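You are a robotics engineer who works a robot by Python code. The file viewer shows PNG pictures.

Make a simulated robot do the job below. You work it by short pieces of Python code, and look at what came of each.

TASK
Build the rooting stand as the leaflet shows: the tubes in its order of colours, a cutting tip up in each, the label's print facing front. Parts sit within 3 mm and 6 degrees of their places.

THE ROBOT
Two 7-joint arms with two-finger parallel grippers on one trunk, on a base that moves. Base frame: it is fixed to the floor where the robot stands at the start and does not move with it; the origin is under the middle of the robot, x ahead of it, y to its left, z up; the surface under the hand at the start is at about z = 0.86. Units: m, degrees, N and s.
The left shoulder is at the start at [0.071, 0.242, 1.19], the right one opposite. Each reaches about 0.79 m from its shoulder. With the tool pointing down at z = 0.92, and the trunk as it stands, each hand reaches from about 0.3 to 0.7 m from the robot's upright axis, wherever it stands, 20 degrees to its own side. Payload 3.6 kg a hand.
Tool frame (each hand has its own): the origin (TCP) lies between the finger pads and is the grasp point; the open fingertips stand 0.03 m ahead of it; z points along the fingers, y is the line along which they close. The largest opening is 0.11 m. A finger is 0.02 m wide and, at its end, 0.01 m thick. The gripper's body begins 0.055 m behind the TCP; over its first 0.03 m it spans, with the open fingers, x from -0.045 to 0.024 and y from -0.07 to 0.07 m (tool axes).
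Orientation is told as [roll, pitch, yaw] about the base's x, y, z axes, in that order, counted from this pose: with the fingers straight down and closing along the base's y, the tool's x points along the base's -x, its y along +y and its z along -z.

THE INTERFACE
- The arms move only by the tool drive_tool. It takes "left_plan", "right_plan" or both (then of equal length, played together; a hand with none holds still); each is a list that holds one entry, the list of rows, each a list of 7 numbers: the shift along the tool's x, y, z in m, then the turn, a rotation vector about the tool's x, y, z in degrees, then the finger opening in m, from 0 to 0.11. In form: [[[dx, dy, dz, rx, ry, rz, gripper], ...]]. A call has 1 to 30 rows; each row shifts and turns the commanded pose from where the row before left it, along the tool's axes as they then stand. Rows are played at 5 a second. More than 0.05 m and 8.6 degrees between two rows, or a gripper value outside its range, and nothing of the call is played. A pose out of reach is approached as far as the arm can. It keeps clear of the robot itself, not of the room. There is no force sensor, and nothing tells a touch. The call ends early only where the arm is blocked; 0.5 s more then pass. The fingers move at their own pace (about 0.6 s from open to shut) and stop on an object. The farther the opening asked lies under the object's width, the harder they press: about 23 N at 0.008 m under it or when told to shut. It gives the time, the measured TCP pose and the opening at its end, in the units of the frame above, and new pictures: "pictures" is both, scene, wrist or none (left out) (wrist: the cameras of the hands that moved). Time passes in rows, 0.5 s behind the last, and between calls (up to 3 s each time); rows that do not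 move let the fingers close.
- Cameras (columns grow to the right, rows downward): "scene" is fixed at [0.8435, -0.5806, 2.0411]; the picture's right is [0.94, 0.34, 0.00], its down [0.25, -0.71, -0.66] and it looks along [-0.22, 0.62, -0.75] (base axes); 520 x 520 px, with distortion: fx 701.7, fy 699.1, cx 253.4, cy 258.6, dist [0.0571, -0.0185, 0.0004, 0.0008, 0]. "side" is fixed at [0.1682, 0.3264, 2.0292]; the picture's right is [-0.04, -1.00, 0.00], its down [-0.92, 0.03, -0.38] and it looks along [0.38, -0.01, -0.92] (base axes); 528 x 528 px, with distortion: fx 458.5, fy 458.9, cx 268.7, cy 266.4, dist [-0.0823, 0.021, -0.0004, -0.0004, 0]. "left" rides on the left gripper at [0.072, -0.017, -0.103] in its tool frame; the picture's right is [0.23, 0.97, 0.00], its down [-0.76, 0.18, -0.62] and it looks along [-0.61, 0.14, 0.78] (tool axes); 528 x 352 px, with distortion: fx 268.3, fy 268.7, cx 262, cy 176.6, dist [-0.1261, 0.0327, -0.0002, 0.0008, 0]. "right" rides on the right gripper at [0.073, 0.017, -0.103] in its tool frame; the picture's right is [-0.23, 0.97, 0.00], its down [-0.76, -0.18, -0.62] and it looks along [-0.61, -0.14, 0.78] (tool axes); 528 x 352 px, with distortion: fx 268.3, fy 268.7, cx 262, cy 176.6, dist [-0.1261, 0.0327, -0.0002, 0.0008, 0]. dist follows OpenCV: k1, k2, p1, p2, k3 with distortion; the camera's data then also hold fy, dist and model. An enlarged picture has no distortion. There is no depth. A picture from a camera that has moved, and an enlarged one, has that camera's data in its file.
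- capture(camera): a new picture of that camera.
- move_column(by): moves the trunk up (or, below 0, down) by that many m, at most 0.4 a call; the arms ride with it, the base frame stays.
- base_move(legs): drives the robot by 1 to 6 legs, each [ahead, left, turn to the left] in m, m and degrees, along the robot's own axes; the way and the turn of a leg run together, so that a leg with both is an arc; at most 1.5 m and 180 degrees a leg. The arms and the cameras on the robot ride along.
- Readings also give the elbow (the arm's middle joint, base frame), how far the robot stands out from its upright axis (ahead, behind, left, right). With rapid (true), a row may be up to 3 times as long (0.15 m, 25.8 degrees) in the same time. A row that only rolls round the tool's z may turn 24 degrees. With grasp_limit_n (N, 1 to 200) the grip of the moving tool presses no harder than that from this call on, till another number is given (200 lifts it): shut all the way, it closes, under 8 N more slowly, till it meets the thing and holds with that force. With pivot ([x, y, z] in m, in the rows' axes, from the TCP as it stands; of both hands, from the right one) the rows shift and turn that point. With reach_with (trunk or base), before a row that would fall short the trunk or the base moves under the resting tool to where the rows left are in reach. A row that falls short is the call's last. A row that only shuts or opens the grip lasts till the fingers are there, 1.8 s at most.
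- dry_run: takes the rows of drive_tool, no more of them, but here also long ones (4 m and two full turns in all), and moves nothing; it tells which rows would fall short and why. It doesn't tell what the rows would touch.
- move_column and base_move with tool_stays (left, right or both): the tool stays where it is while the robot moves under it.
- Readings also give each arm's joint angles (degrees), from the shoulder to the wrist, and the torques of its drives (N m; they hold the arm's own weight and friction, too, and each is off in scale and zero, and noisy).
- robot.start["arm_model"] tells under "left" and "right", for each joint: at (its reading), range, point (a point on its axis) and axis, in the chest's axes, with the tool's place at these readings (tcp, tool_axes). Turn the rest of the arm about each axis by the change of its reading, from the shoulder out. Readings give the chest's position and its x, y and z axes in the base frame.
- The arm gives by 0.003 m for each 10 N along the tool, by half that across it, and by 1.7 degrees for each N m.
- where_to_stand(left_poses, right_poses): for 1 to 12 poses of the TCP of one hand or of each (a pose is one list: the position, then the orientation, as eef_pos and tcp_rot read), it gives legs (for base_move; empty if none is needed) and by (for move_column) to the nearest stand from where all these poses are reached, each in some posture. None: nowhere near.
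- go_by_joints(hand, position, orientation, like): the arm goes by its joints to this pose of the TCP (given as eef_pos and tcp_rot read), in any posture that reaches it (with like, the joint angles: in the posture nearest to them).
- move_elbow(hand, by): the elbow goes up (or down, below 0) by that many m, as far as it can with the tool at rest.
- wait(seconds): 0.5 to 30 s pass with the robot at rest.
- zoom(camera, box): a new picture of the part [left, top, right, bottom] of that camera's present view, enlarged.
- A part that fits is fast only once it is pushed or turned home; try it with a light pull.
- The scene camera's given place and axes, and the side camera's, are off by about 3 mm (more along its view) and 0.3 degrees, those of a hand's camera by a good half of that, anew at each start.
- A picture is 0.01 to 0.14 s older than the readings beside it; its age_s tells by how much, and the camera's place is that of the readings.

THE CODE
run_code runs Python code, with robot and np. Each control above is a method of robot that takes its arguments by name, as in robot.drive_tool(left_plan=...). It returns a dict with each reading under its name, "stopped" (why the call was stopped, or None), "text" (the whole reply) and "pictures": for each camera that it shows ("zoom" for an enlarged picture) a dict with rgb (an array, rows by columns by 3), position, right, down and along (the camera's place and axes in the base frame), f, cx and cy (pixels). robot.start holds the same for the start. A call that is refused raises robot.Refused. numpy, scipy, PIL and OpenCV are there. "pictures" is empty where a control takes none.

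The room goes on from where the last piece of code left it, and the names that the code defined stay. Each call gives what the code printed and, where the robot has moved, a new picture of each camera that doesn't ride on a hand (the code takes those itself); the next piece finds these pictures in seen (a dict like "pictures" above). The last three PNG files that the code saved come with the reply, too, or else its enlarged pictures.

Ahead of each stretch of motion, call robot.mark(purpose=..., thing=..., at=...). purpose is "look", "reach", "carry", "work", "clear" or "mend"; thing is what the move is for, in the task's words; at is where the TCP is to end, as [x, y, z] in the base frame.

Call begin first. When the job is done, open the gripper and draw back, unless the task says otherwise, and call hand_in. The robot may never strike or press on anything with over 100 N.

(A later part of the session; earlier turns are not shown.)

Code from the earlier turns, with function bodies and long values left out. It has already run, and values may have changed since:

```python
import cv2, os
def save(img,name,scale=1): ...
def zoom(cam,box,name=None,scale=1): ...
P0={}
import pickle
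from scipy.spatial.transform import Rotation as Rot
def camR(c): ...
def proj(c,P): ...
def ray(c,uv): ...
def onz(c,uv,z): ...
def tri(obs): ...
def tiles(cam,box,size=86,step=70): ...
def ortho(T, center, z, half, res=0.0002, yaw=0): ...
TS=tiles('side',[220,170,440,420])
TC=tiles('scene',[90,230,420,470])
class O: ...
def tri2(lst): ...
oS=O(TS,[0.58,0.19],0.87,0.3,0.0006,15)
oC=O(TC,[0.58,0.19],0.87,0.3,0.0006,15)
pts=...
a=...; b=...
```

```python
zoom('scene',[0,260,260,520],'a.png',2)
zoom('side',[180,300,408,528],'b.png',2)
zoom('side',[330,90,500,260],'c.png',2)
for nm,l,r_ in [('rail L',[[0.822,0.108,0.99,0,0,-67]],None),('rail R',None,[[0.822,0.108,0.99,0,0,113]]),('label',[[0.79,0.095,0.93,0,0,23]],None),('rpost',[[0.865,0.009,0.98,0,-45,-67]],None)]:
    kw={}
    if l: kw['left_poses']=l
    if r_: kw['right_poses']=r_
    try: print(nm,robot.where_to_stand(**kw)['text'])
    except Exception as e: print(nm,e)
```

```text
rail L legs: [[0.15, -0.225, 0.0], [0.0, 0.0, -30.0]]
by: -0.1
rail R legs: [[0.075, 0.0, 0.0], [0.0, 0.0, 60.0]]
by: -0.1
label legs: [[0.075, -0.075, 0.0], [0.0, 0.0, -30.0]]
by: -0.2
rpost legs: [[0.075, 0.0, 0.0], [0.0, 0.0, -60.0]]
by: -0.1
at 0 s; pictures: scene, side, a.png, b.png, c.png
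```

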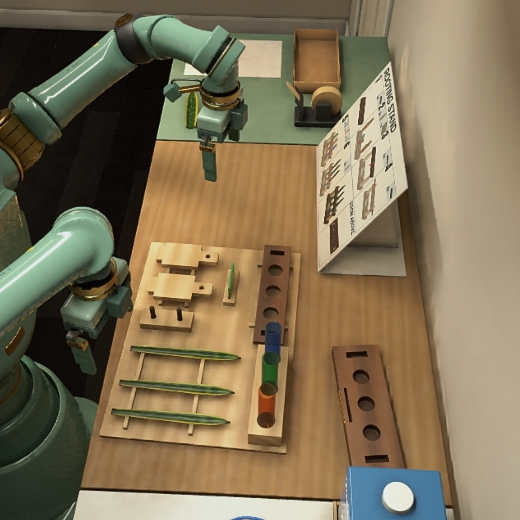

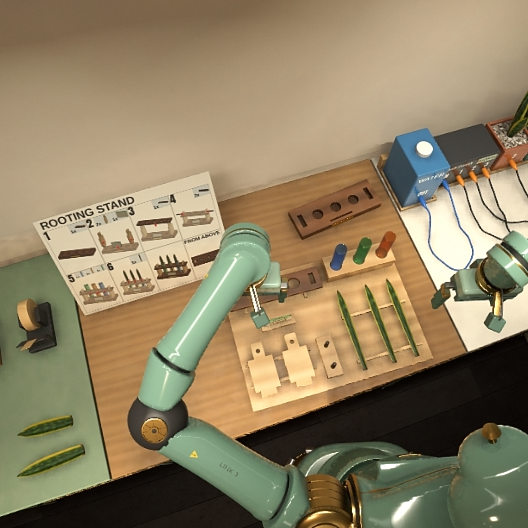

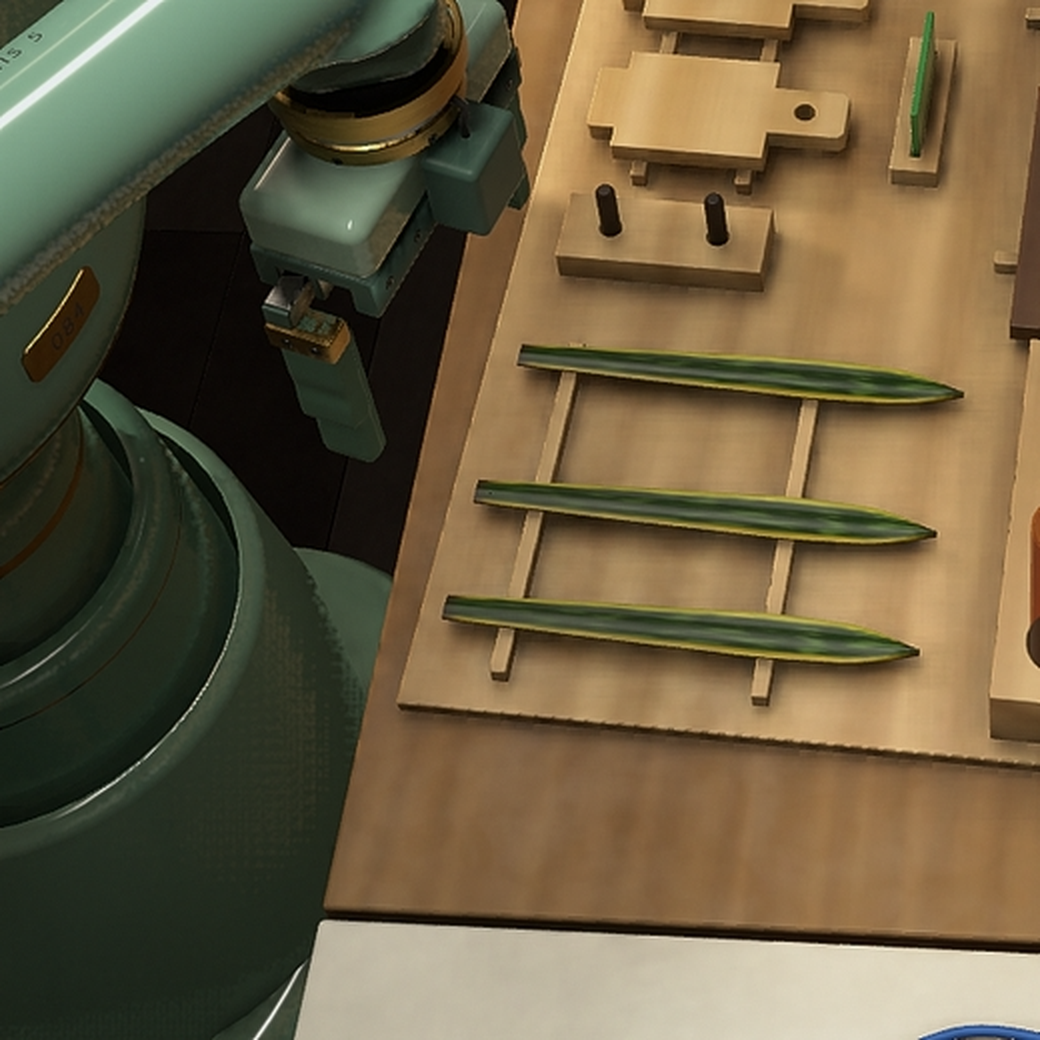

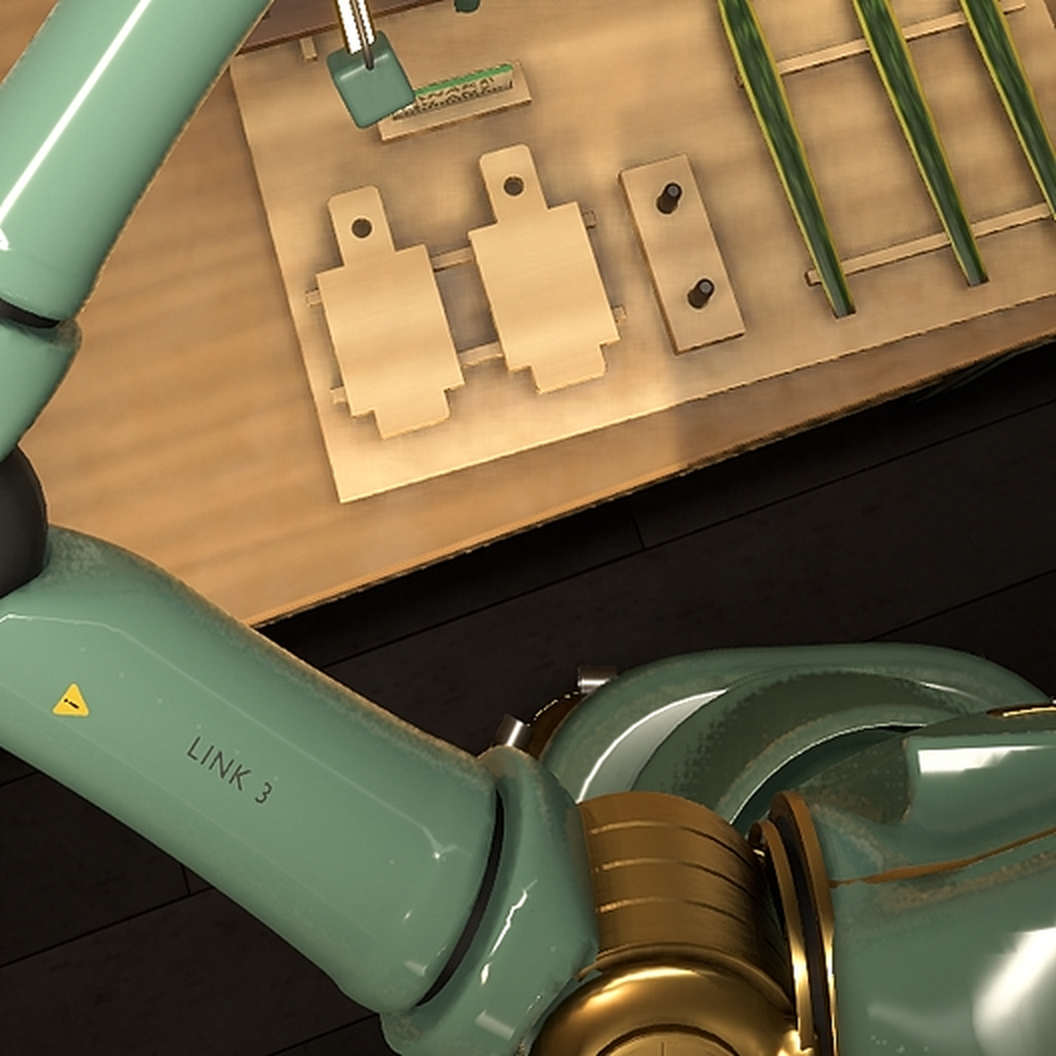

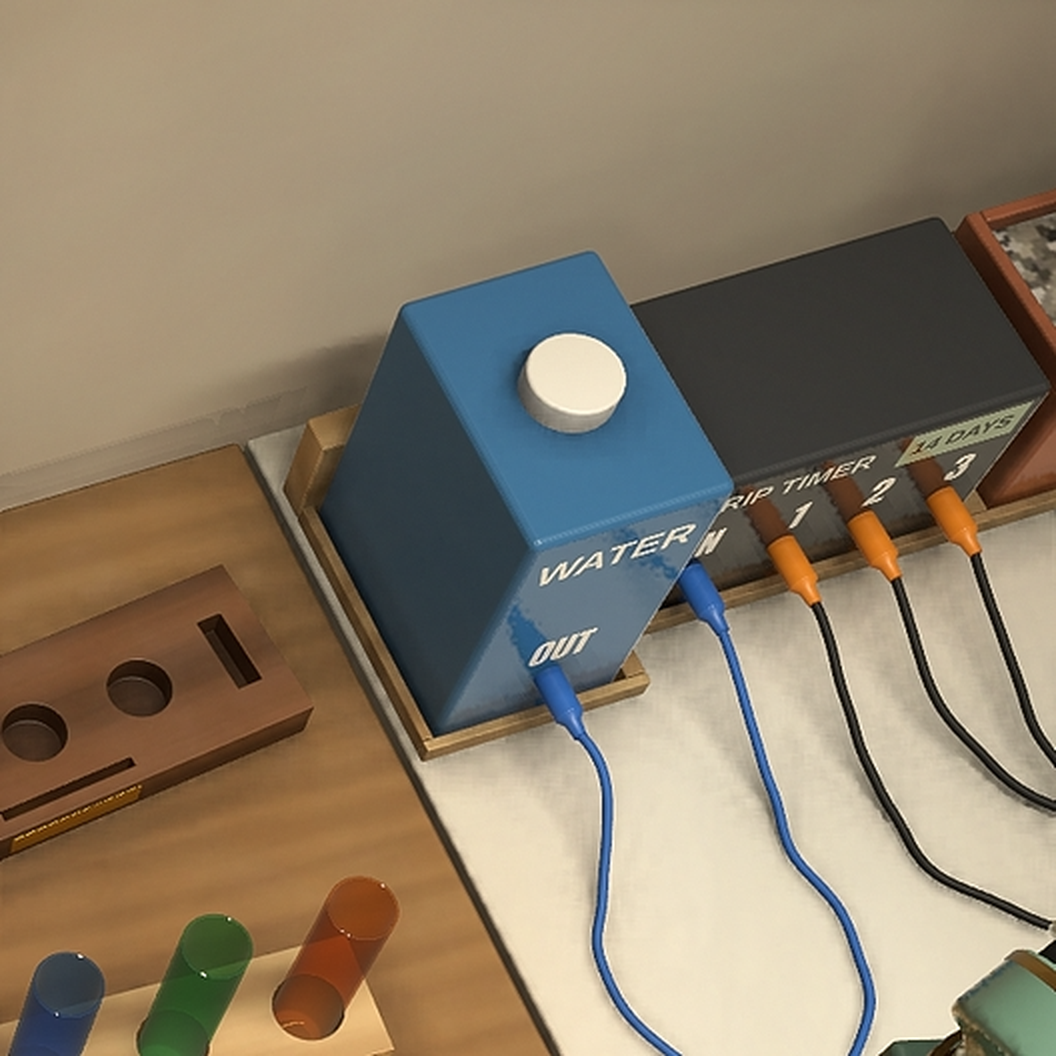

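```python
R0=np.diag([-1.,1,-1])
def rpy2R(o): return Rot.from_euler('xyz',o,degrees=True).as_matrix()@R0
def R2rpy(R): return Rot.from_matrix(R@R0.T).as_euler('xyz',degrees=True)
ST=dict(robot.start)
def pose(h,st=None):
    st=st or ST
    return np.array(st[h+'_eef_pos']),rpy2R(st[h+'_tcp_rot'])
def row(p0,R0_,p1,R1,g):
    return list(R0_.T@(p1-p0))+list(Rot.from_matrix(R0_.T@R1).as_rotvec(degrees=True))+[g]
p,R=pose('left')
for x in [0.6,0.65,0.7,0.75,0.8,0.85,0.9,0.95]:
    r=robot.dry_run(left_plan=[[[float(v) for v in row(p,R,np.array([x,0.24,0.95]),rpy2R([0,0,0]),0.11)]]])
    print(x,r['text'])
print(r.keys())
```

```text
0.6 every row is in reach
0.65 every row is in reach
0.7 left hand would fall short: row 1 (row 1: the arm is stretched; short by 0.038 m and 0.0 degrees; the last pose is in reach with the trunk moved by -0.1 m; with reach_with the robot looks for a place from which the rows are in reach)
0.75 left hand would fall short: row 1 (row 1: the arm is stretched; short by 0.105 m and 0.0 degrees; no clear posture reaches the last pose from here; it does with the base 0.1 m ahead and 0.0 to the left and the trunk moved by -0.15; with reach_with the robot looks for a place from which the rows are in reach)
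0.8 left hand would fall short: row 1 (row 1: the arm is stretched; short by 0.168 m and 0.0 degrees; no clear posture reaches the last pose from here; it does with the base 0.2 m ahead and 0.0 to the left; with reach_with the robot looks for a place from which the rows are in reach)
0.85 left hand would fall short: row 1 (row 1: the arm is stretched; short by 0.224 m and 0.0 degrees; no clear posture reaches the last pose from here; it does with the base 0.2 m ahead and 0.0 to the left and the trunk moved by -0.15; with reach_with the robot looks for a place from which the rows are in reach)
0.9 left hand would fall short: row 1 (row 1: the arm is stretched; short by 0.278 m and 0.0 degrees; no clear posture reaches the last pose from here; it does with the base 0.3 m ahead and 0.0 to the left; with reach_with the robot looks for a place from which the rows are in reach)
0.95 left hand would fall short: row 1 (row 1: the arm is stretched; short by 0.33 m and 0.0 degrees; no clear posture reaches the last pose from here; it does with the base 0.3 m ahead and 0.0 to the left and the trunk moved by -0.15; with reach_with the robot looks for a place from which the rows are in reach)
dict_keys(['stopped', 'text', 'left hand would fall short', 'pictures'])
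at 0 s; pictures: scene, side
```

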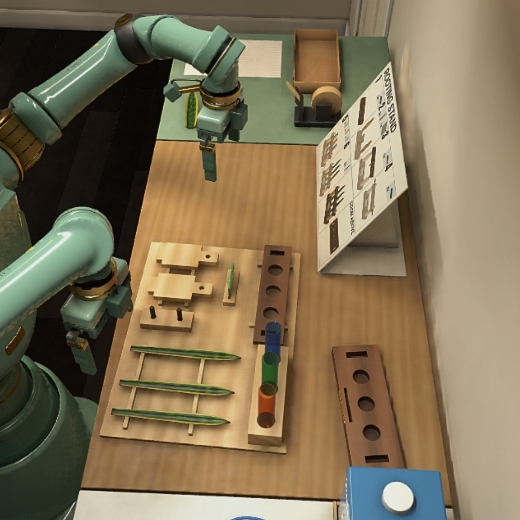

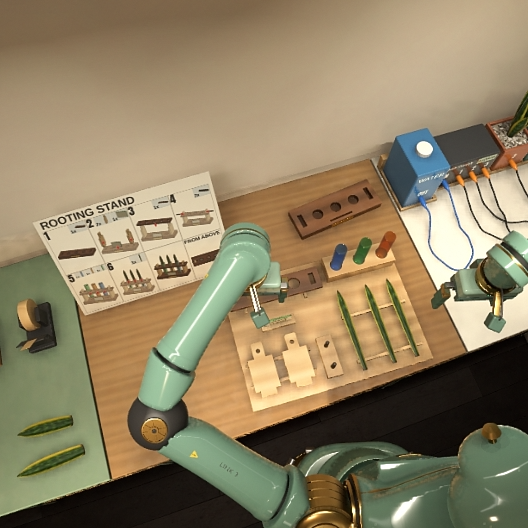

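```python
def gam(img,g=0.5): return (255*(np.asarray(img)/255.)**g).astype(np.uint8)
z=zoom('side',[264,264,528,528]); save(gam(z['rgb']),'a.png',2)
z=zoom('side',[0,264,264,528]); save(gam(z['rgb']),'b.png',2)
z=zoom('scene',[0,0,260,260]); save(gam(z['rgb']),'c.png',2)
```

```text
at 0 s; pictures: a.png, b.png, c.png
```

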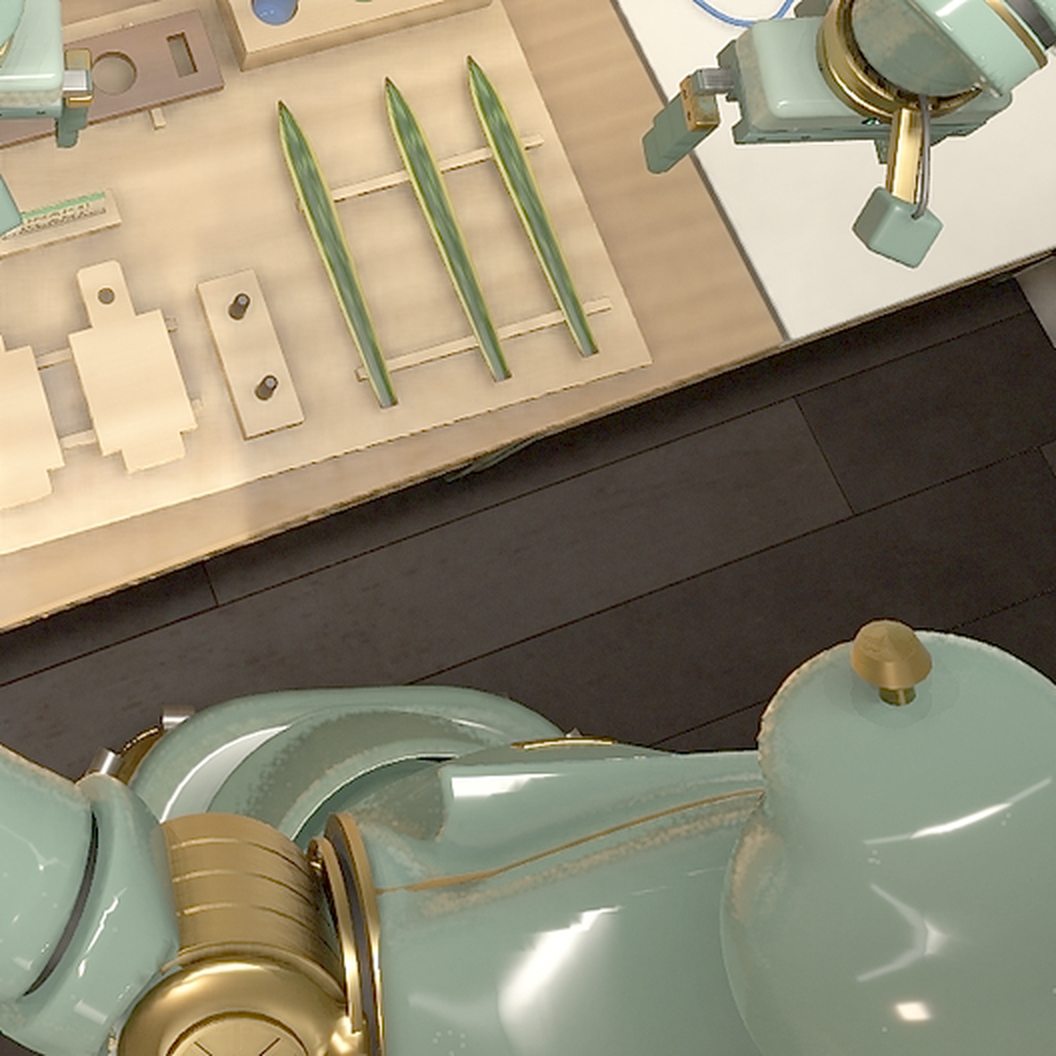

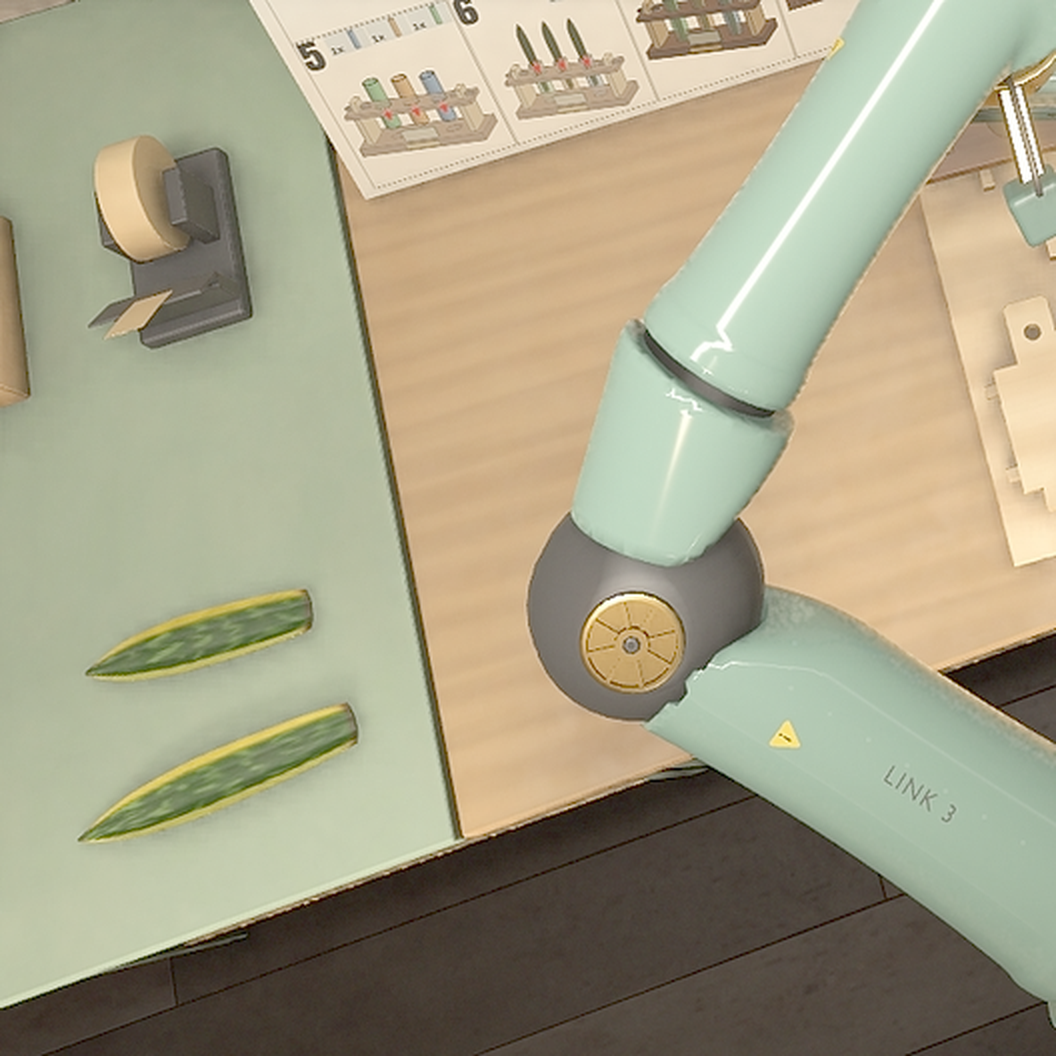

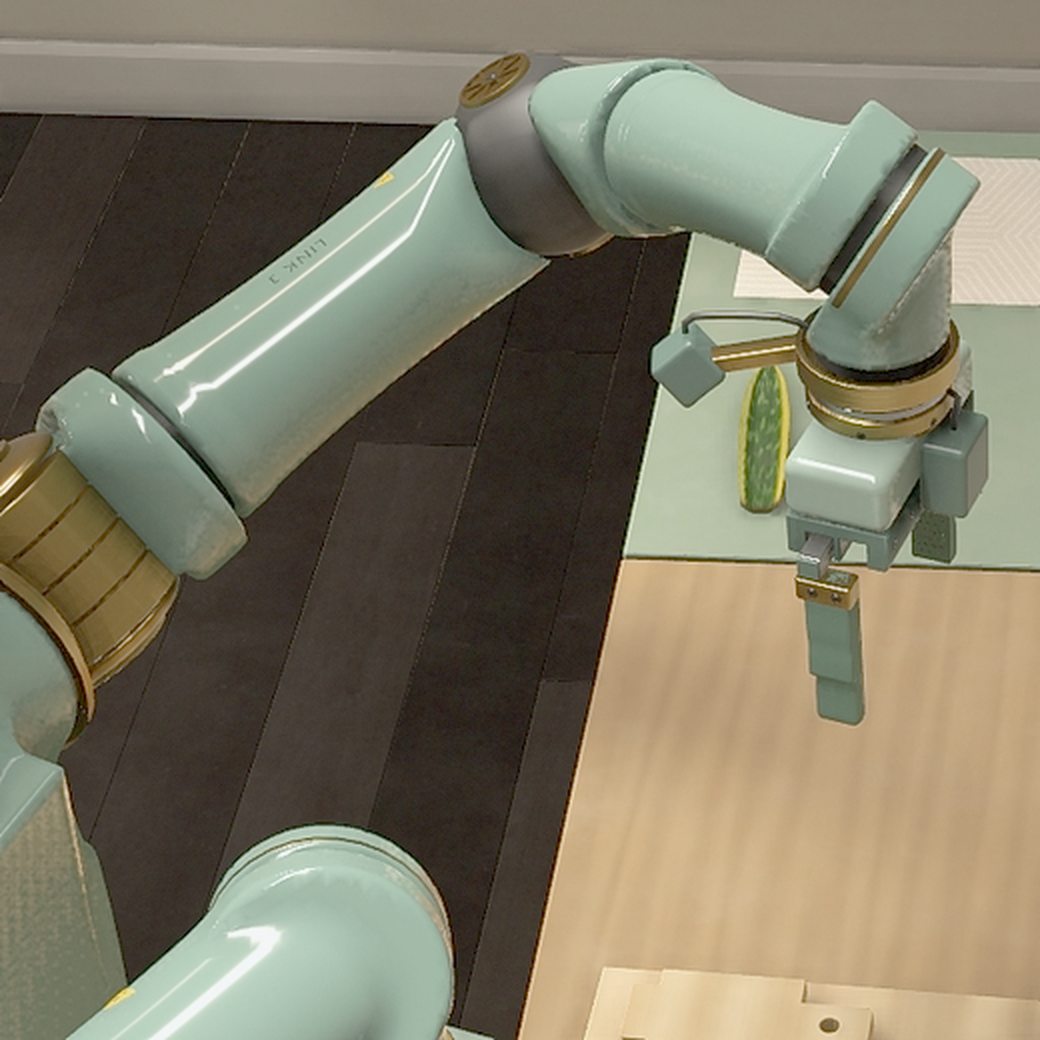

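```python
import re
def dr(h,pos,o):
    p,R=pose(h)
    r=robot.dry_run(**{h+'_plan':[[[float(v) for v in row(p,R,np.array(pos),rpy2R(o),0.11)]]]})
    return r['text']
for z in [0.5,0.7,0.8,0.9,1.0,1.1,1.2,1.3,1.45,1.6]:
    lo,hi=0.5,1.2; last=''
    for i in range(7):
        m=(lo+hi)/2; t=dr('left',[m,0.24,z],[0,-80,0])
        ok=('every row' in t) or ('last pose is in reach' in t)
        if ok: lo=m; last=t
        else: hi=m
    print(z,round(lo,3),re.findall(r'trunk moved by [-\d.]+',last), last[:0])
```

```text
0.5 0.877 ['trunk moved by -0.3'] 
0.7 0.97 ['trunk moved by -0.3'] 
0.8 0.987 ['trunk moved by -0.3'] 
0.9 0.987 ['trunk moved by -0.3'] 
1.0 0.97 ['trunk moved by -0.3'] 
1.1 0.938 ['trunk moved by -0.3'] 
1.2 0.888 ['trunk moved by -0.2'] 
1.3 0.845 [] 
1.45 0.812 ['trunk moved by 0.2'] 
1.6 0.812 ['trunk moved by 0.45']
at 0 s; pictures: scene, side
```

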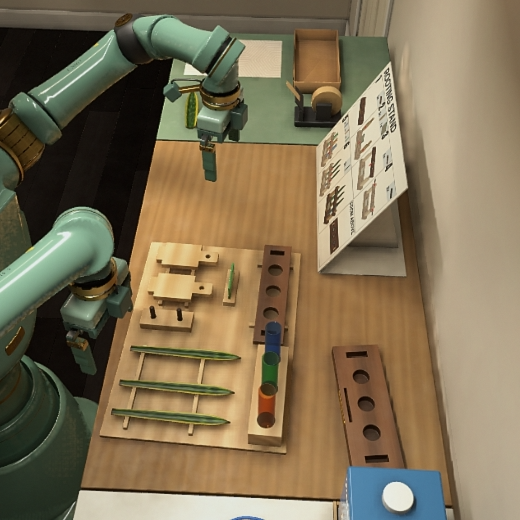

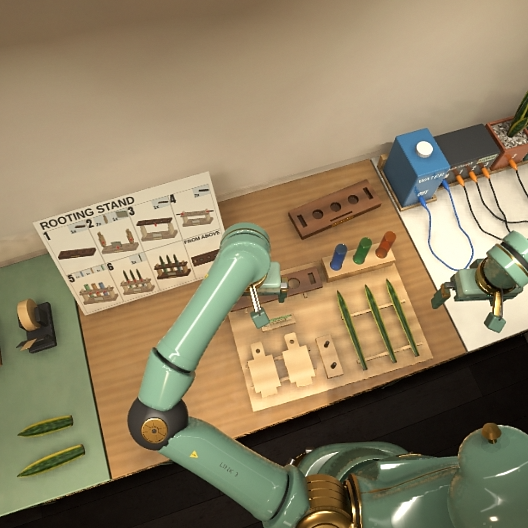

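```python
z=zoom('side',[350,340,436,426]); save(gam(z['rgb'],0.4),'a.png',2)
z=zoom('side',[442,300,528,386]); save(gam(z['rgb'],0.4),'b.png',2)
z=zoom('right',[0,0,260,173]); save(gam(z['rgb'],0.5),'c.png',2)
```

```text
at 0 s; pictures: a.png, b.png, c.png
```

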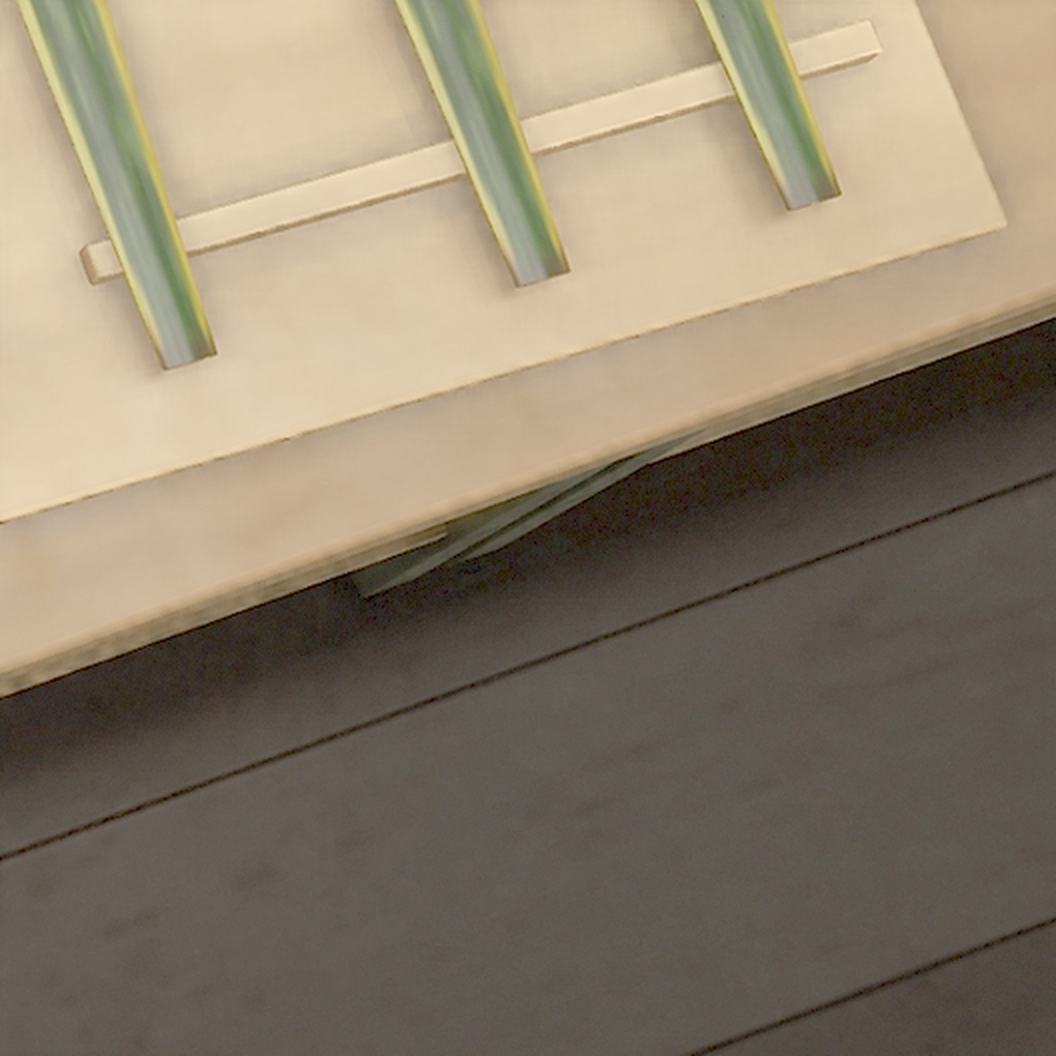

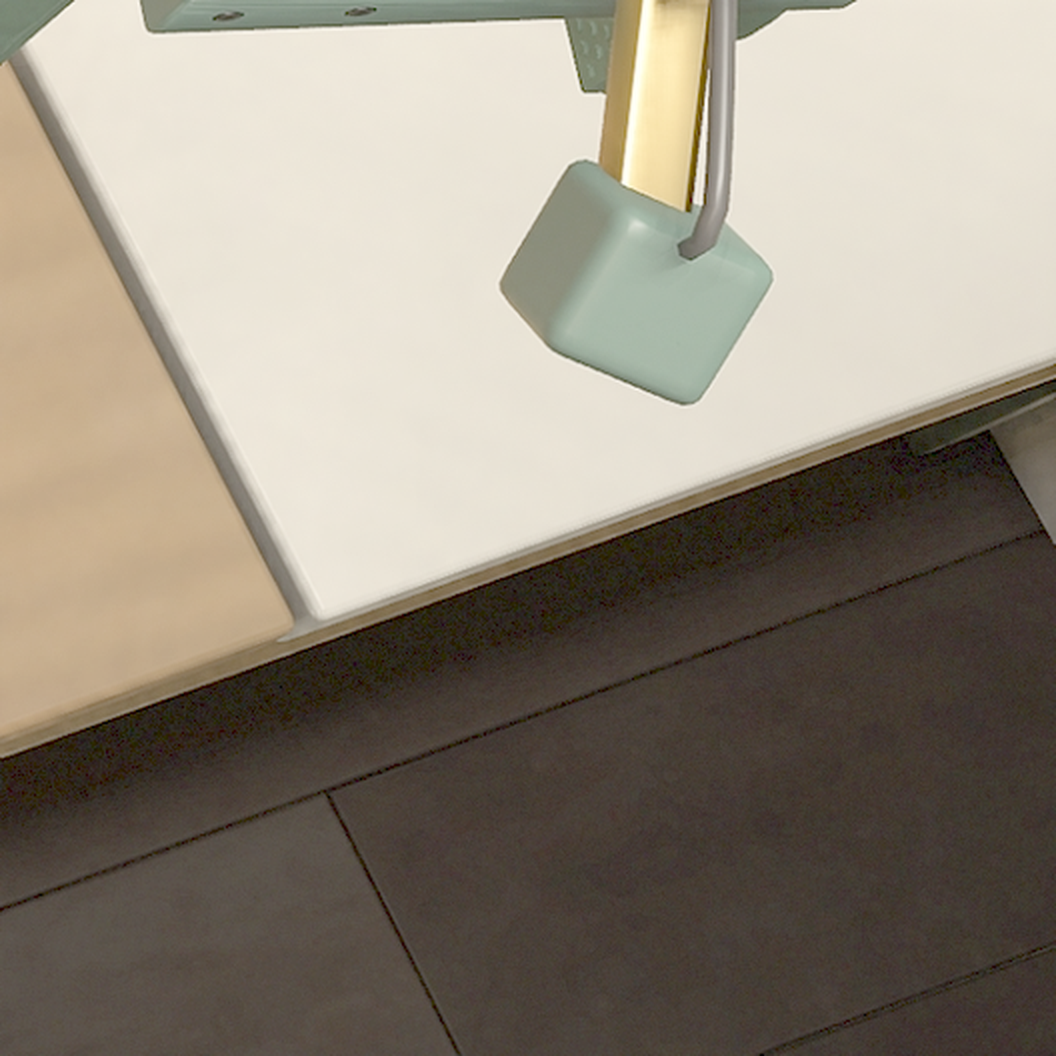

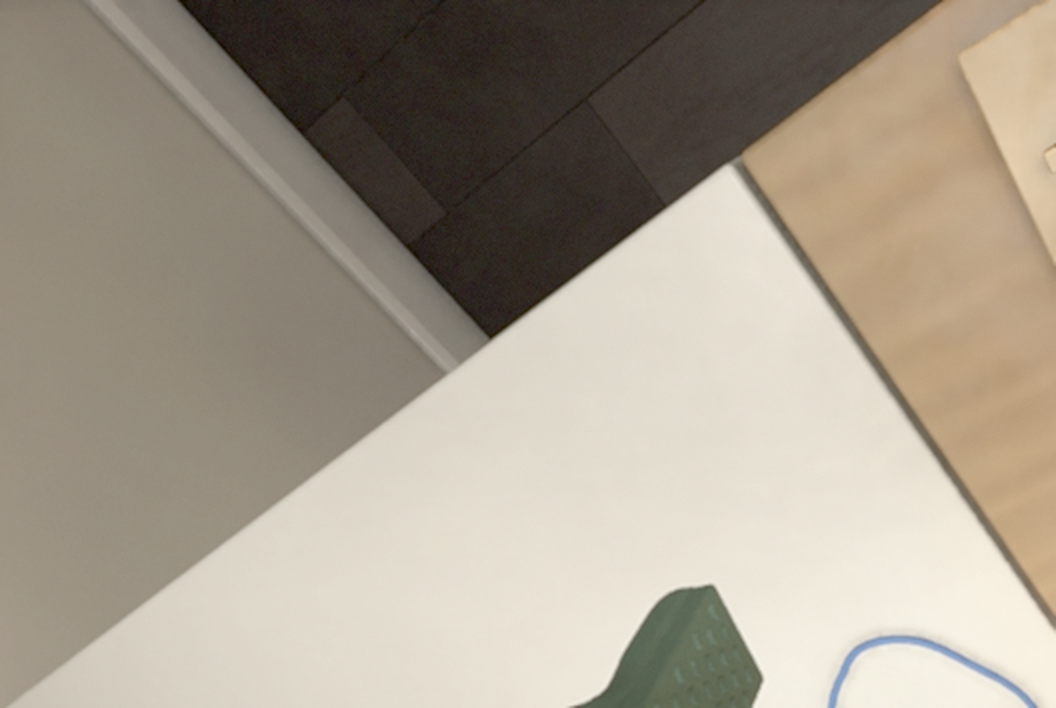

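```python
def grid(o,step=0.01,img=None):
    im=(o.img if img is None else img).copy(); n=o.n; k=step/o.res
    for i in np.arange(-int(n/2/k),int(n/2/k)+1):
        c=int(round(n/2+i*k))
        if 0<=c<n:
            cv2.line(im,(c,0),(c,8),(255,255,255),1); cv2.line(im,(0,c),(8,c),(255,255,255),1)
    return im
o1=O(TS,[0.8227+0.003,0.1078],0.8815,0.14,0.0002,22.7); save(gam(o1.img[400:1000],0.7),'a.png')
o2=O(TC,[0.8227-0.003,0.1078],0.8815,0.14,0.0002,22.7); save(gam(o2.img[400:1000],0.7),'b.png')
o3=O(TS,[0.385,0.28],0.888,0.11,0.0002,14); save(o3.img,'c.png')
for uv in [(379.7,388),(516.5,336.6),(162.5,458.5),(61,498),(524,338)]:
    p=onz(P0['side'],uv,0); print(p, p[0]*np.cos(np.radians(15))+p[1]*np.sin(np.radians(15)), -p[0]*np.sin(np.radians(15))+p[1]*np.cos(np.radians(15)))
```

```text
[ 0.4217 -0.1676  0.    ] 0.3639907628220063 -0.2710018468262727
[ 0.6196 -0.836   0.    ] 0.3821448255437718 -0.9679282382135245
[0.168  0.7671 0.    ] 0.3607932294298064 0.6974370199367689
[0.0225 1.1798 0.    ] 0.3270705864190289 1.1337703945149653
[ 0.6113 -0.8706  0.    ] 0.3651109333372331 -0.9991356360068951
at 0 s; pictures: a.png, b.png, c.png
```

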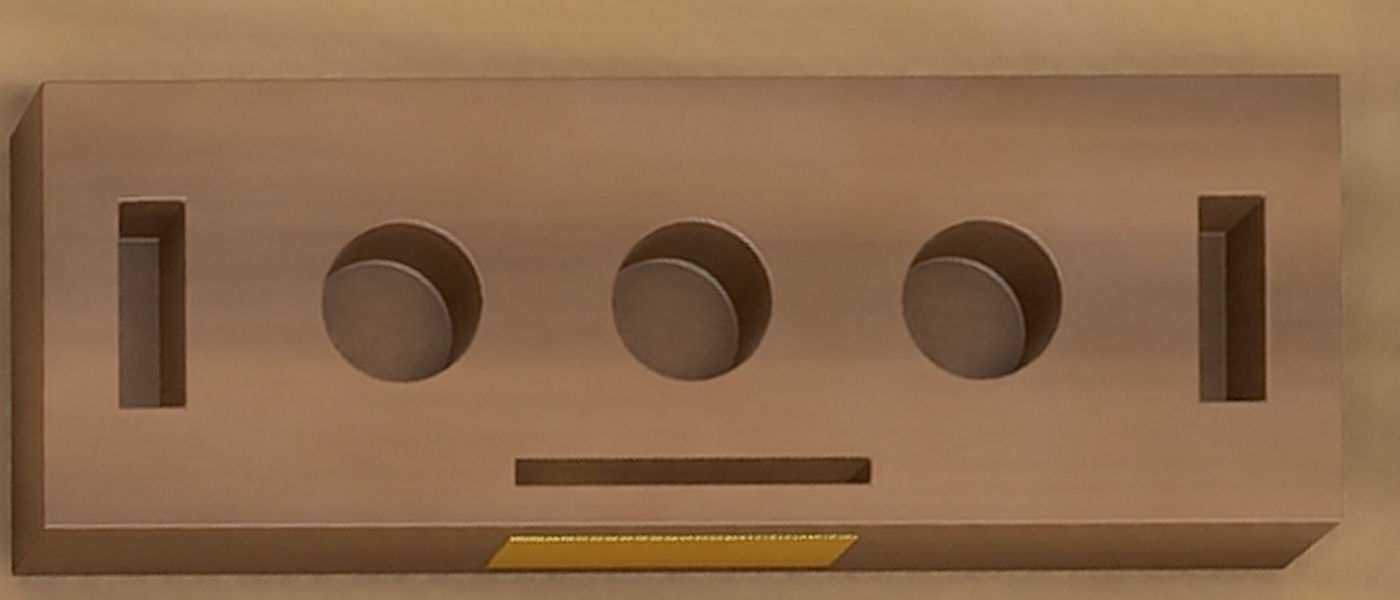

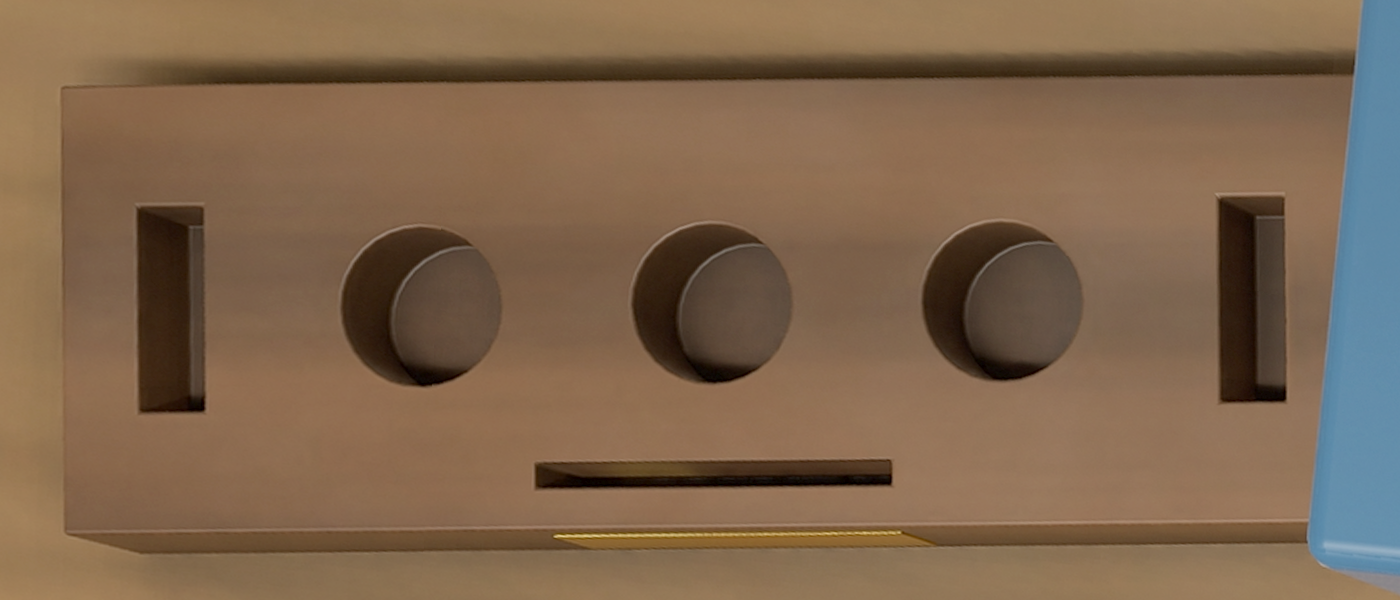

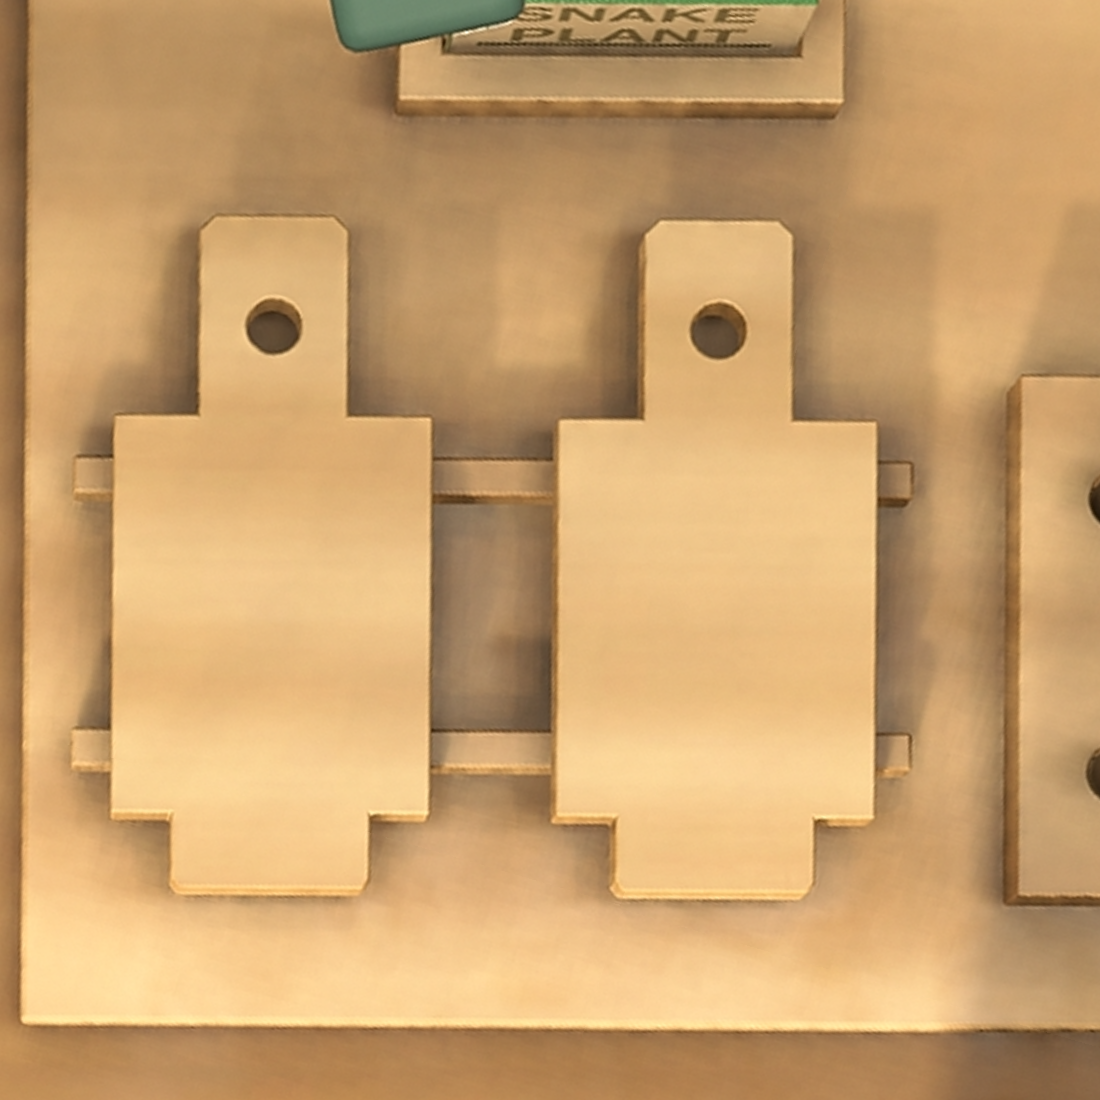

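```python
o4=O(TC,[0.575-0.004,0.297],0.8887,0.14,0.0002,13.7); save(gam(o4.img[450:950],0.7),'a.png')
zoom('scene',[135,285,205,355],'b.png',2)
zoom('scene',[195,245,265,315],'c.png',2)
```

```text
at 0 s; pictures: a.png, b.png, c.png
```

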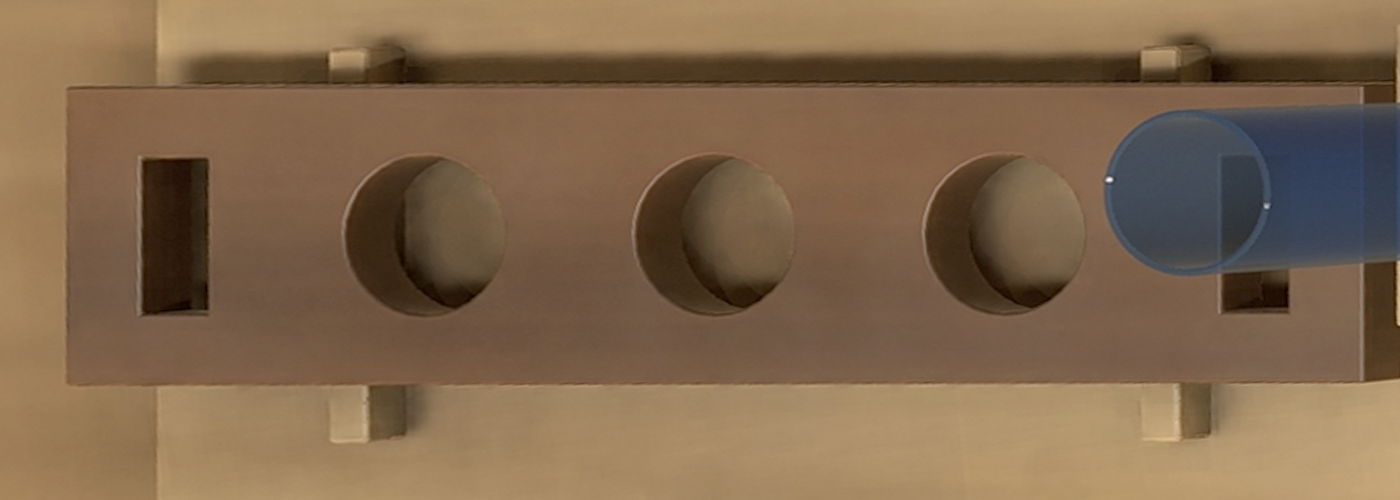

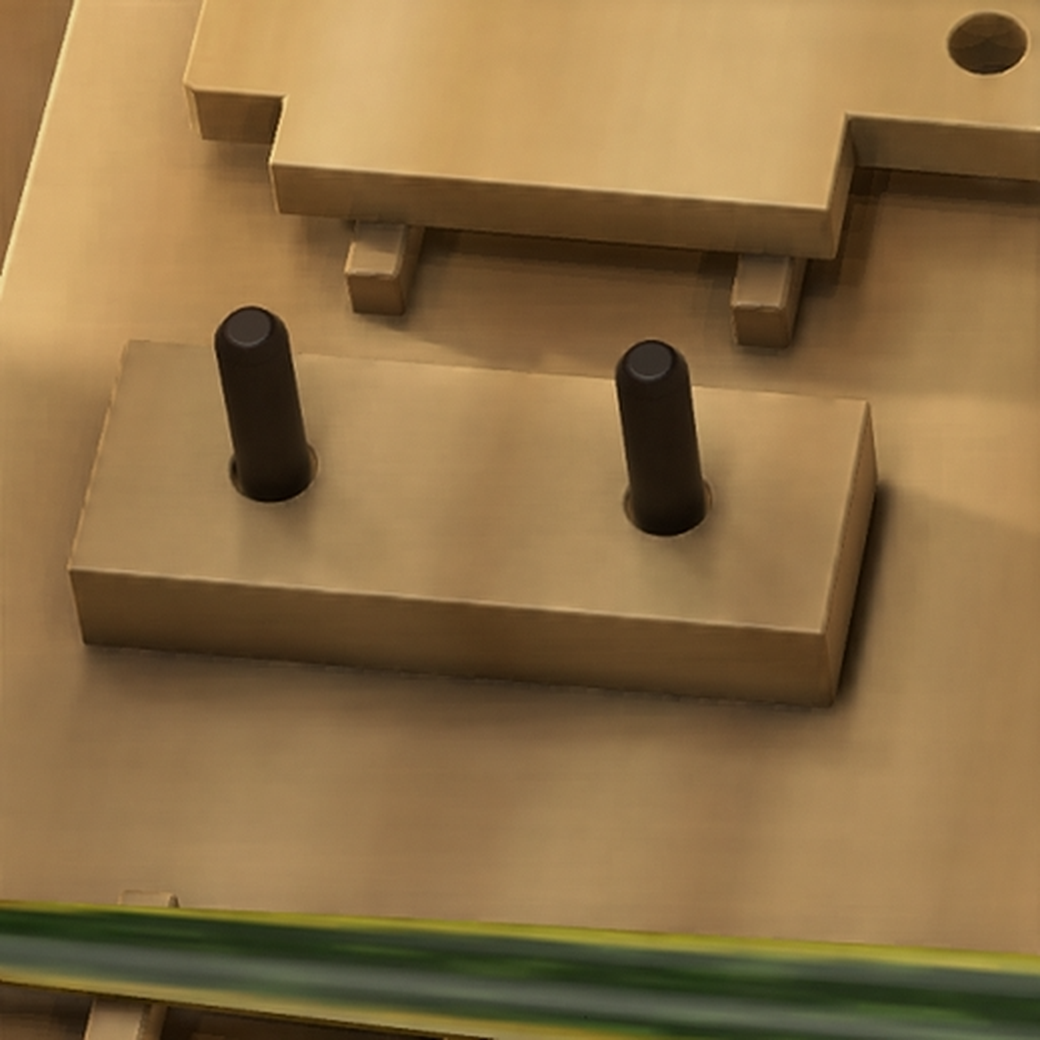

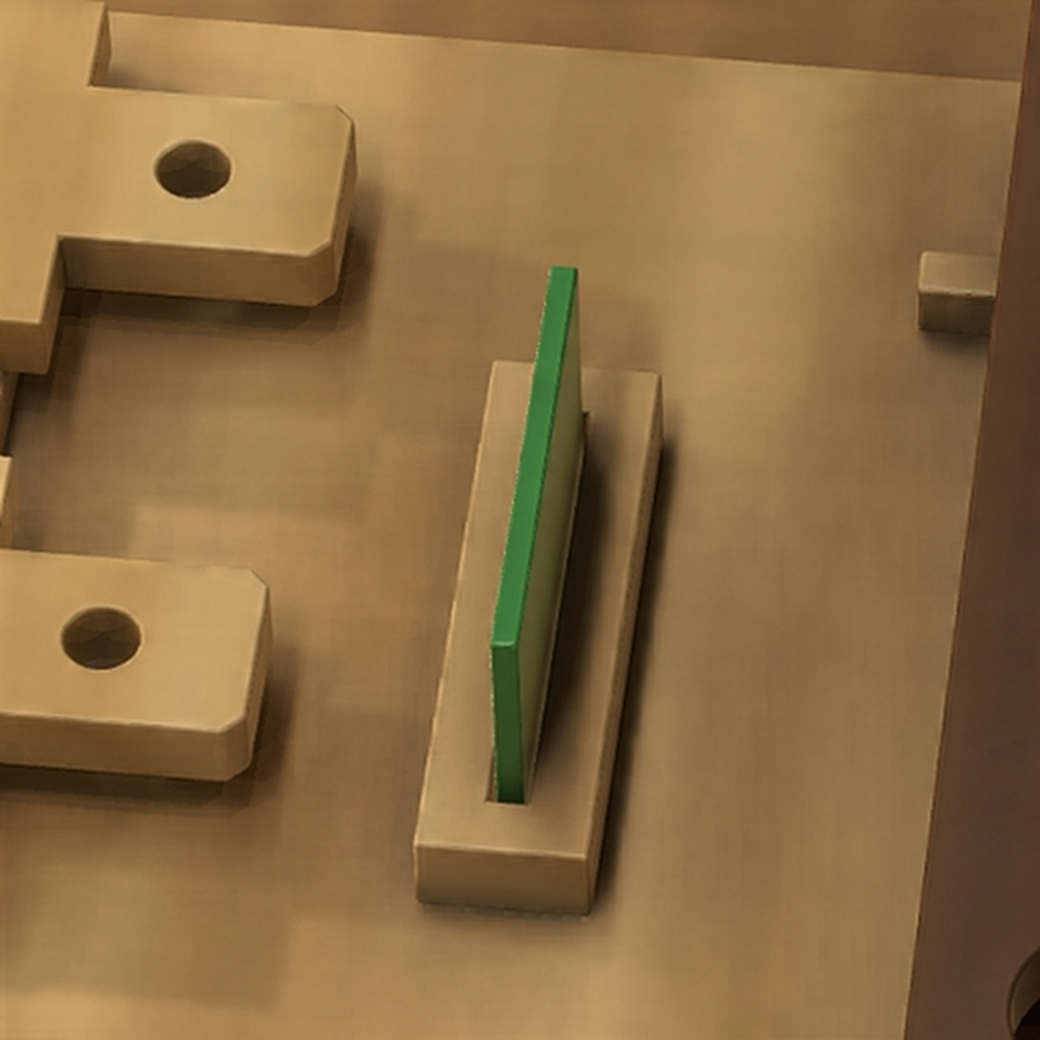

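```python
zoom('scene',[140,235,226,321],'a.png',2)
zoom('side',[315,215,401,301],'b.png',2)
zoom('scene',[105,340,250,440],'c.png',2)
```

```text
at 0 s; pictures: a.png, b.png, c.png
```

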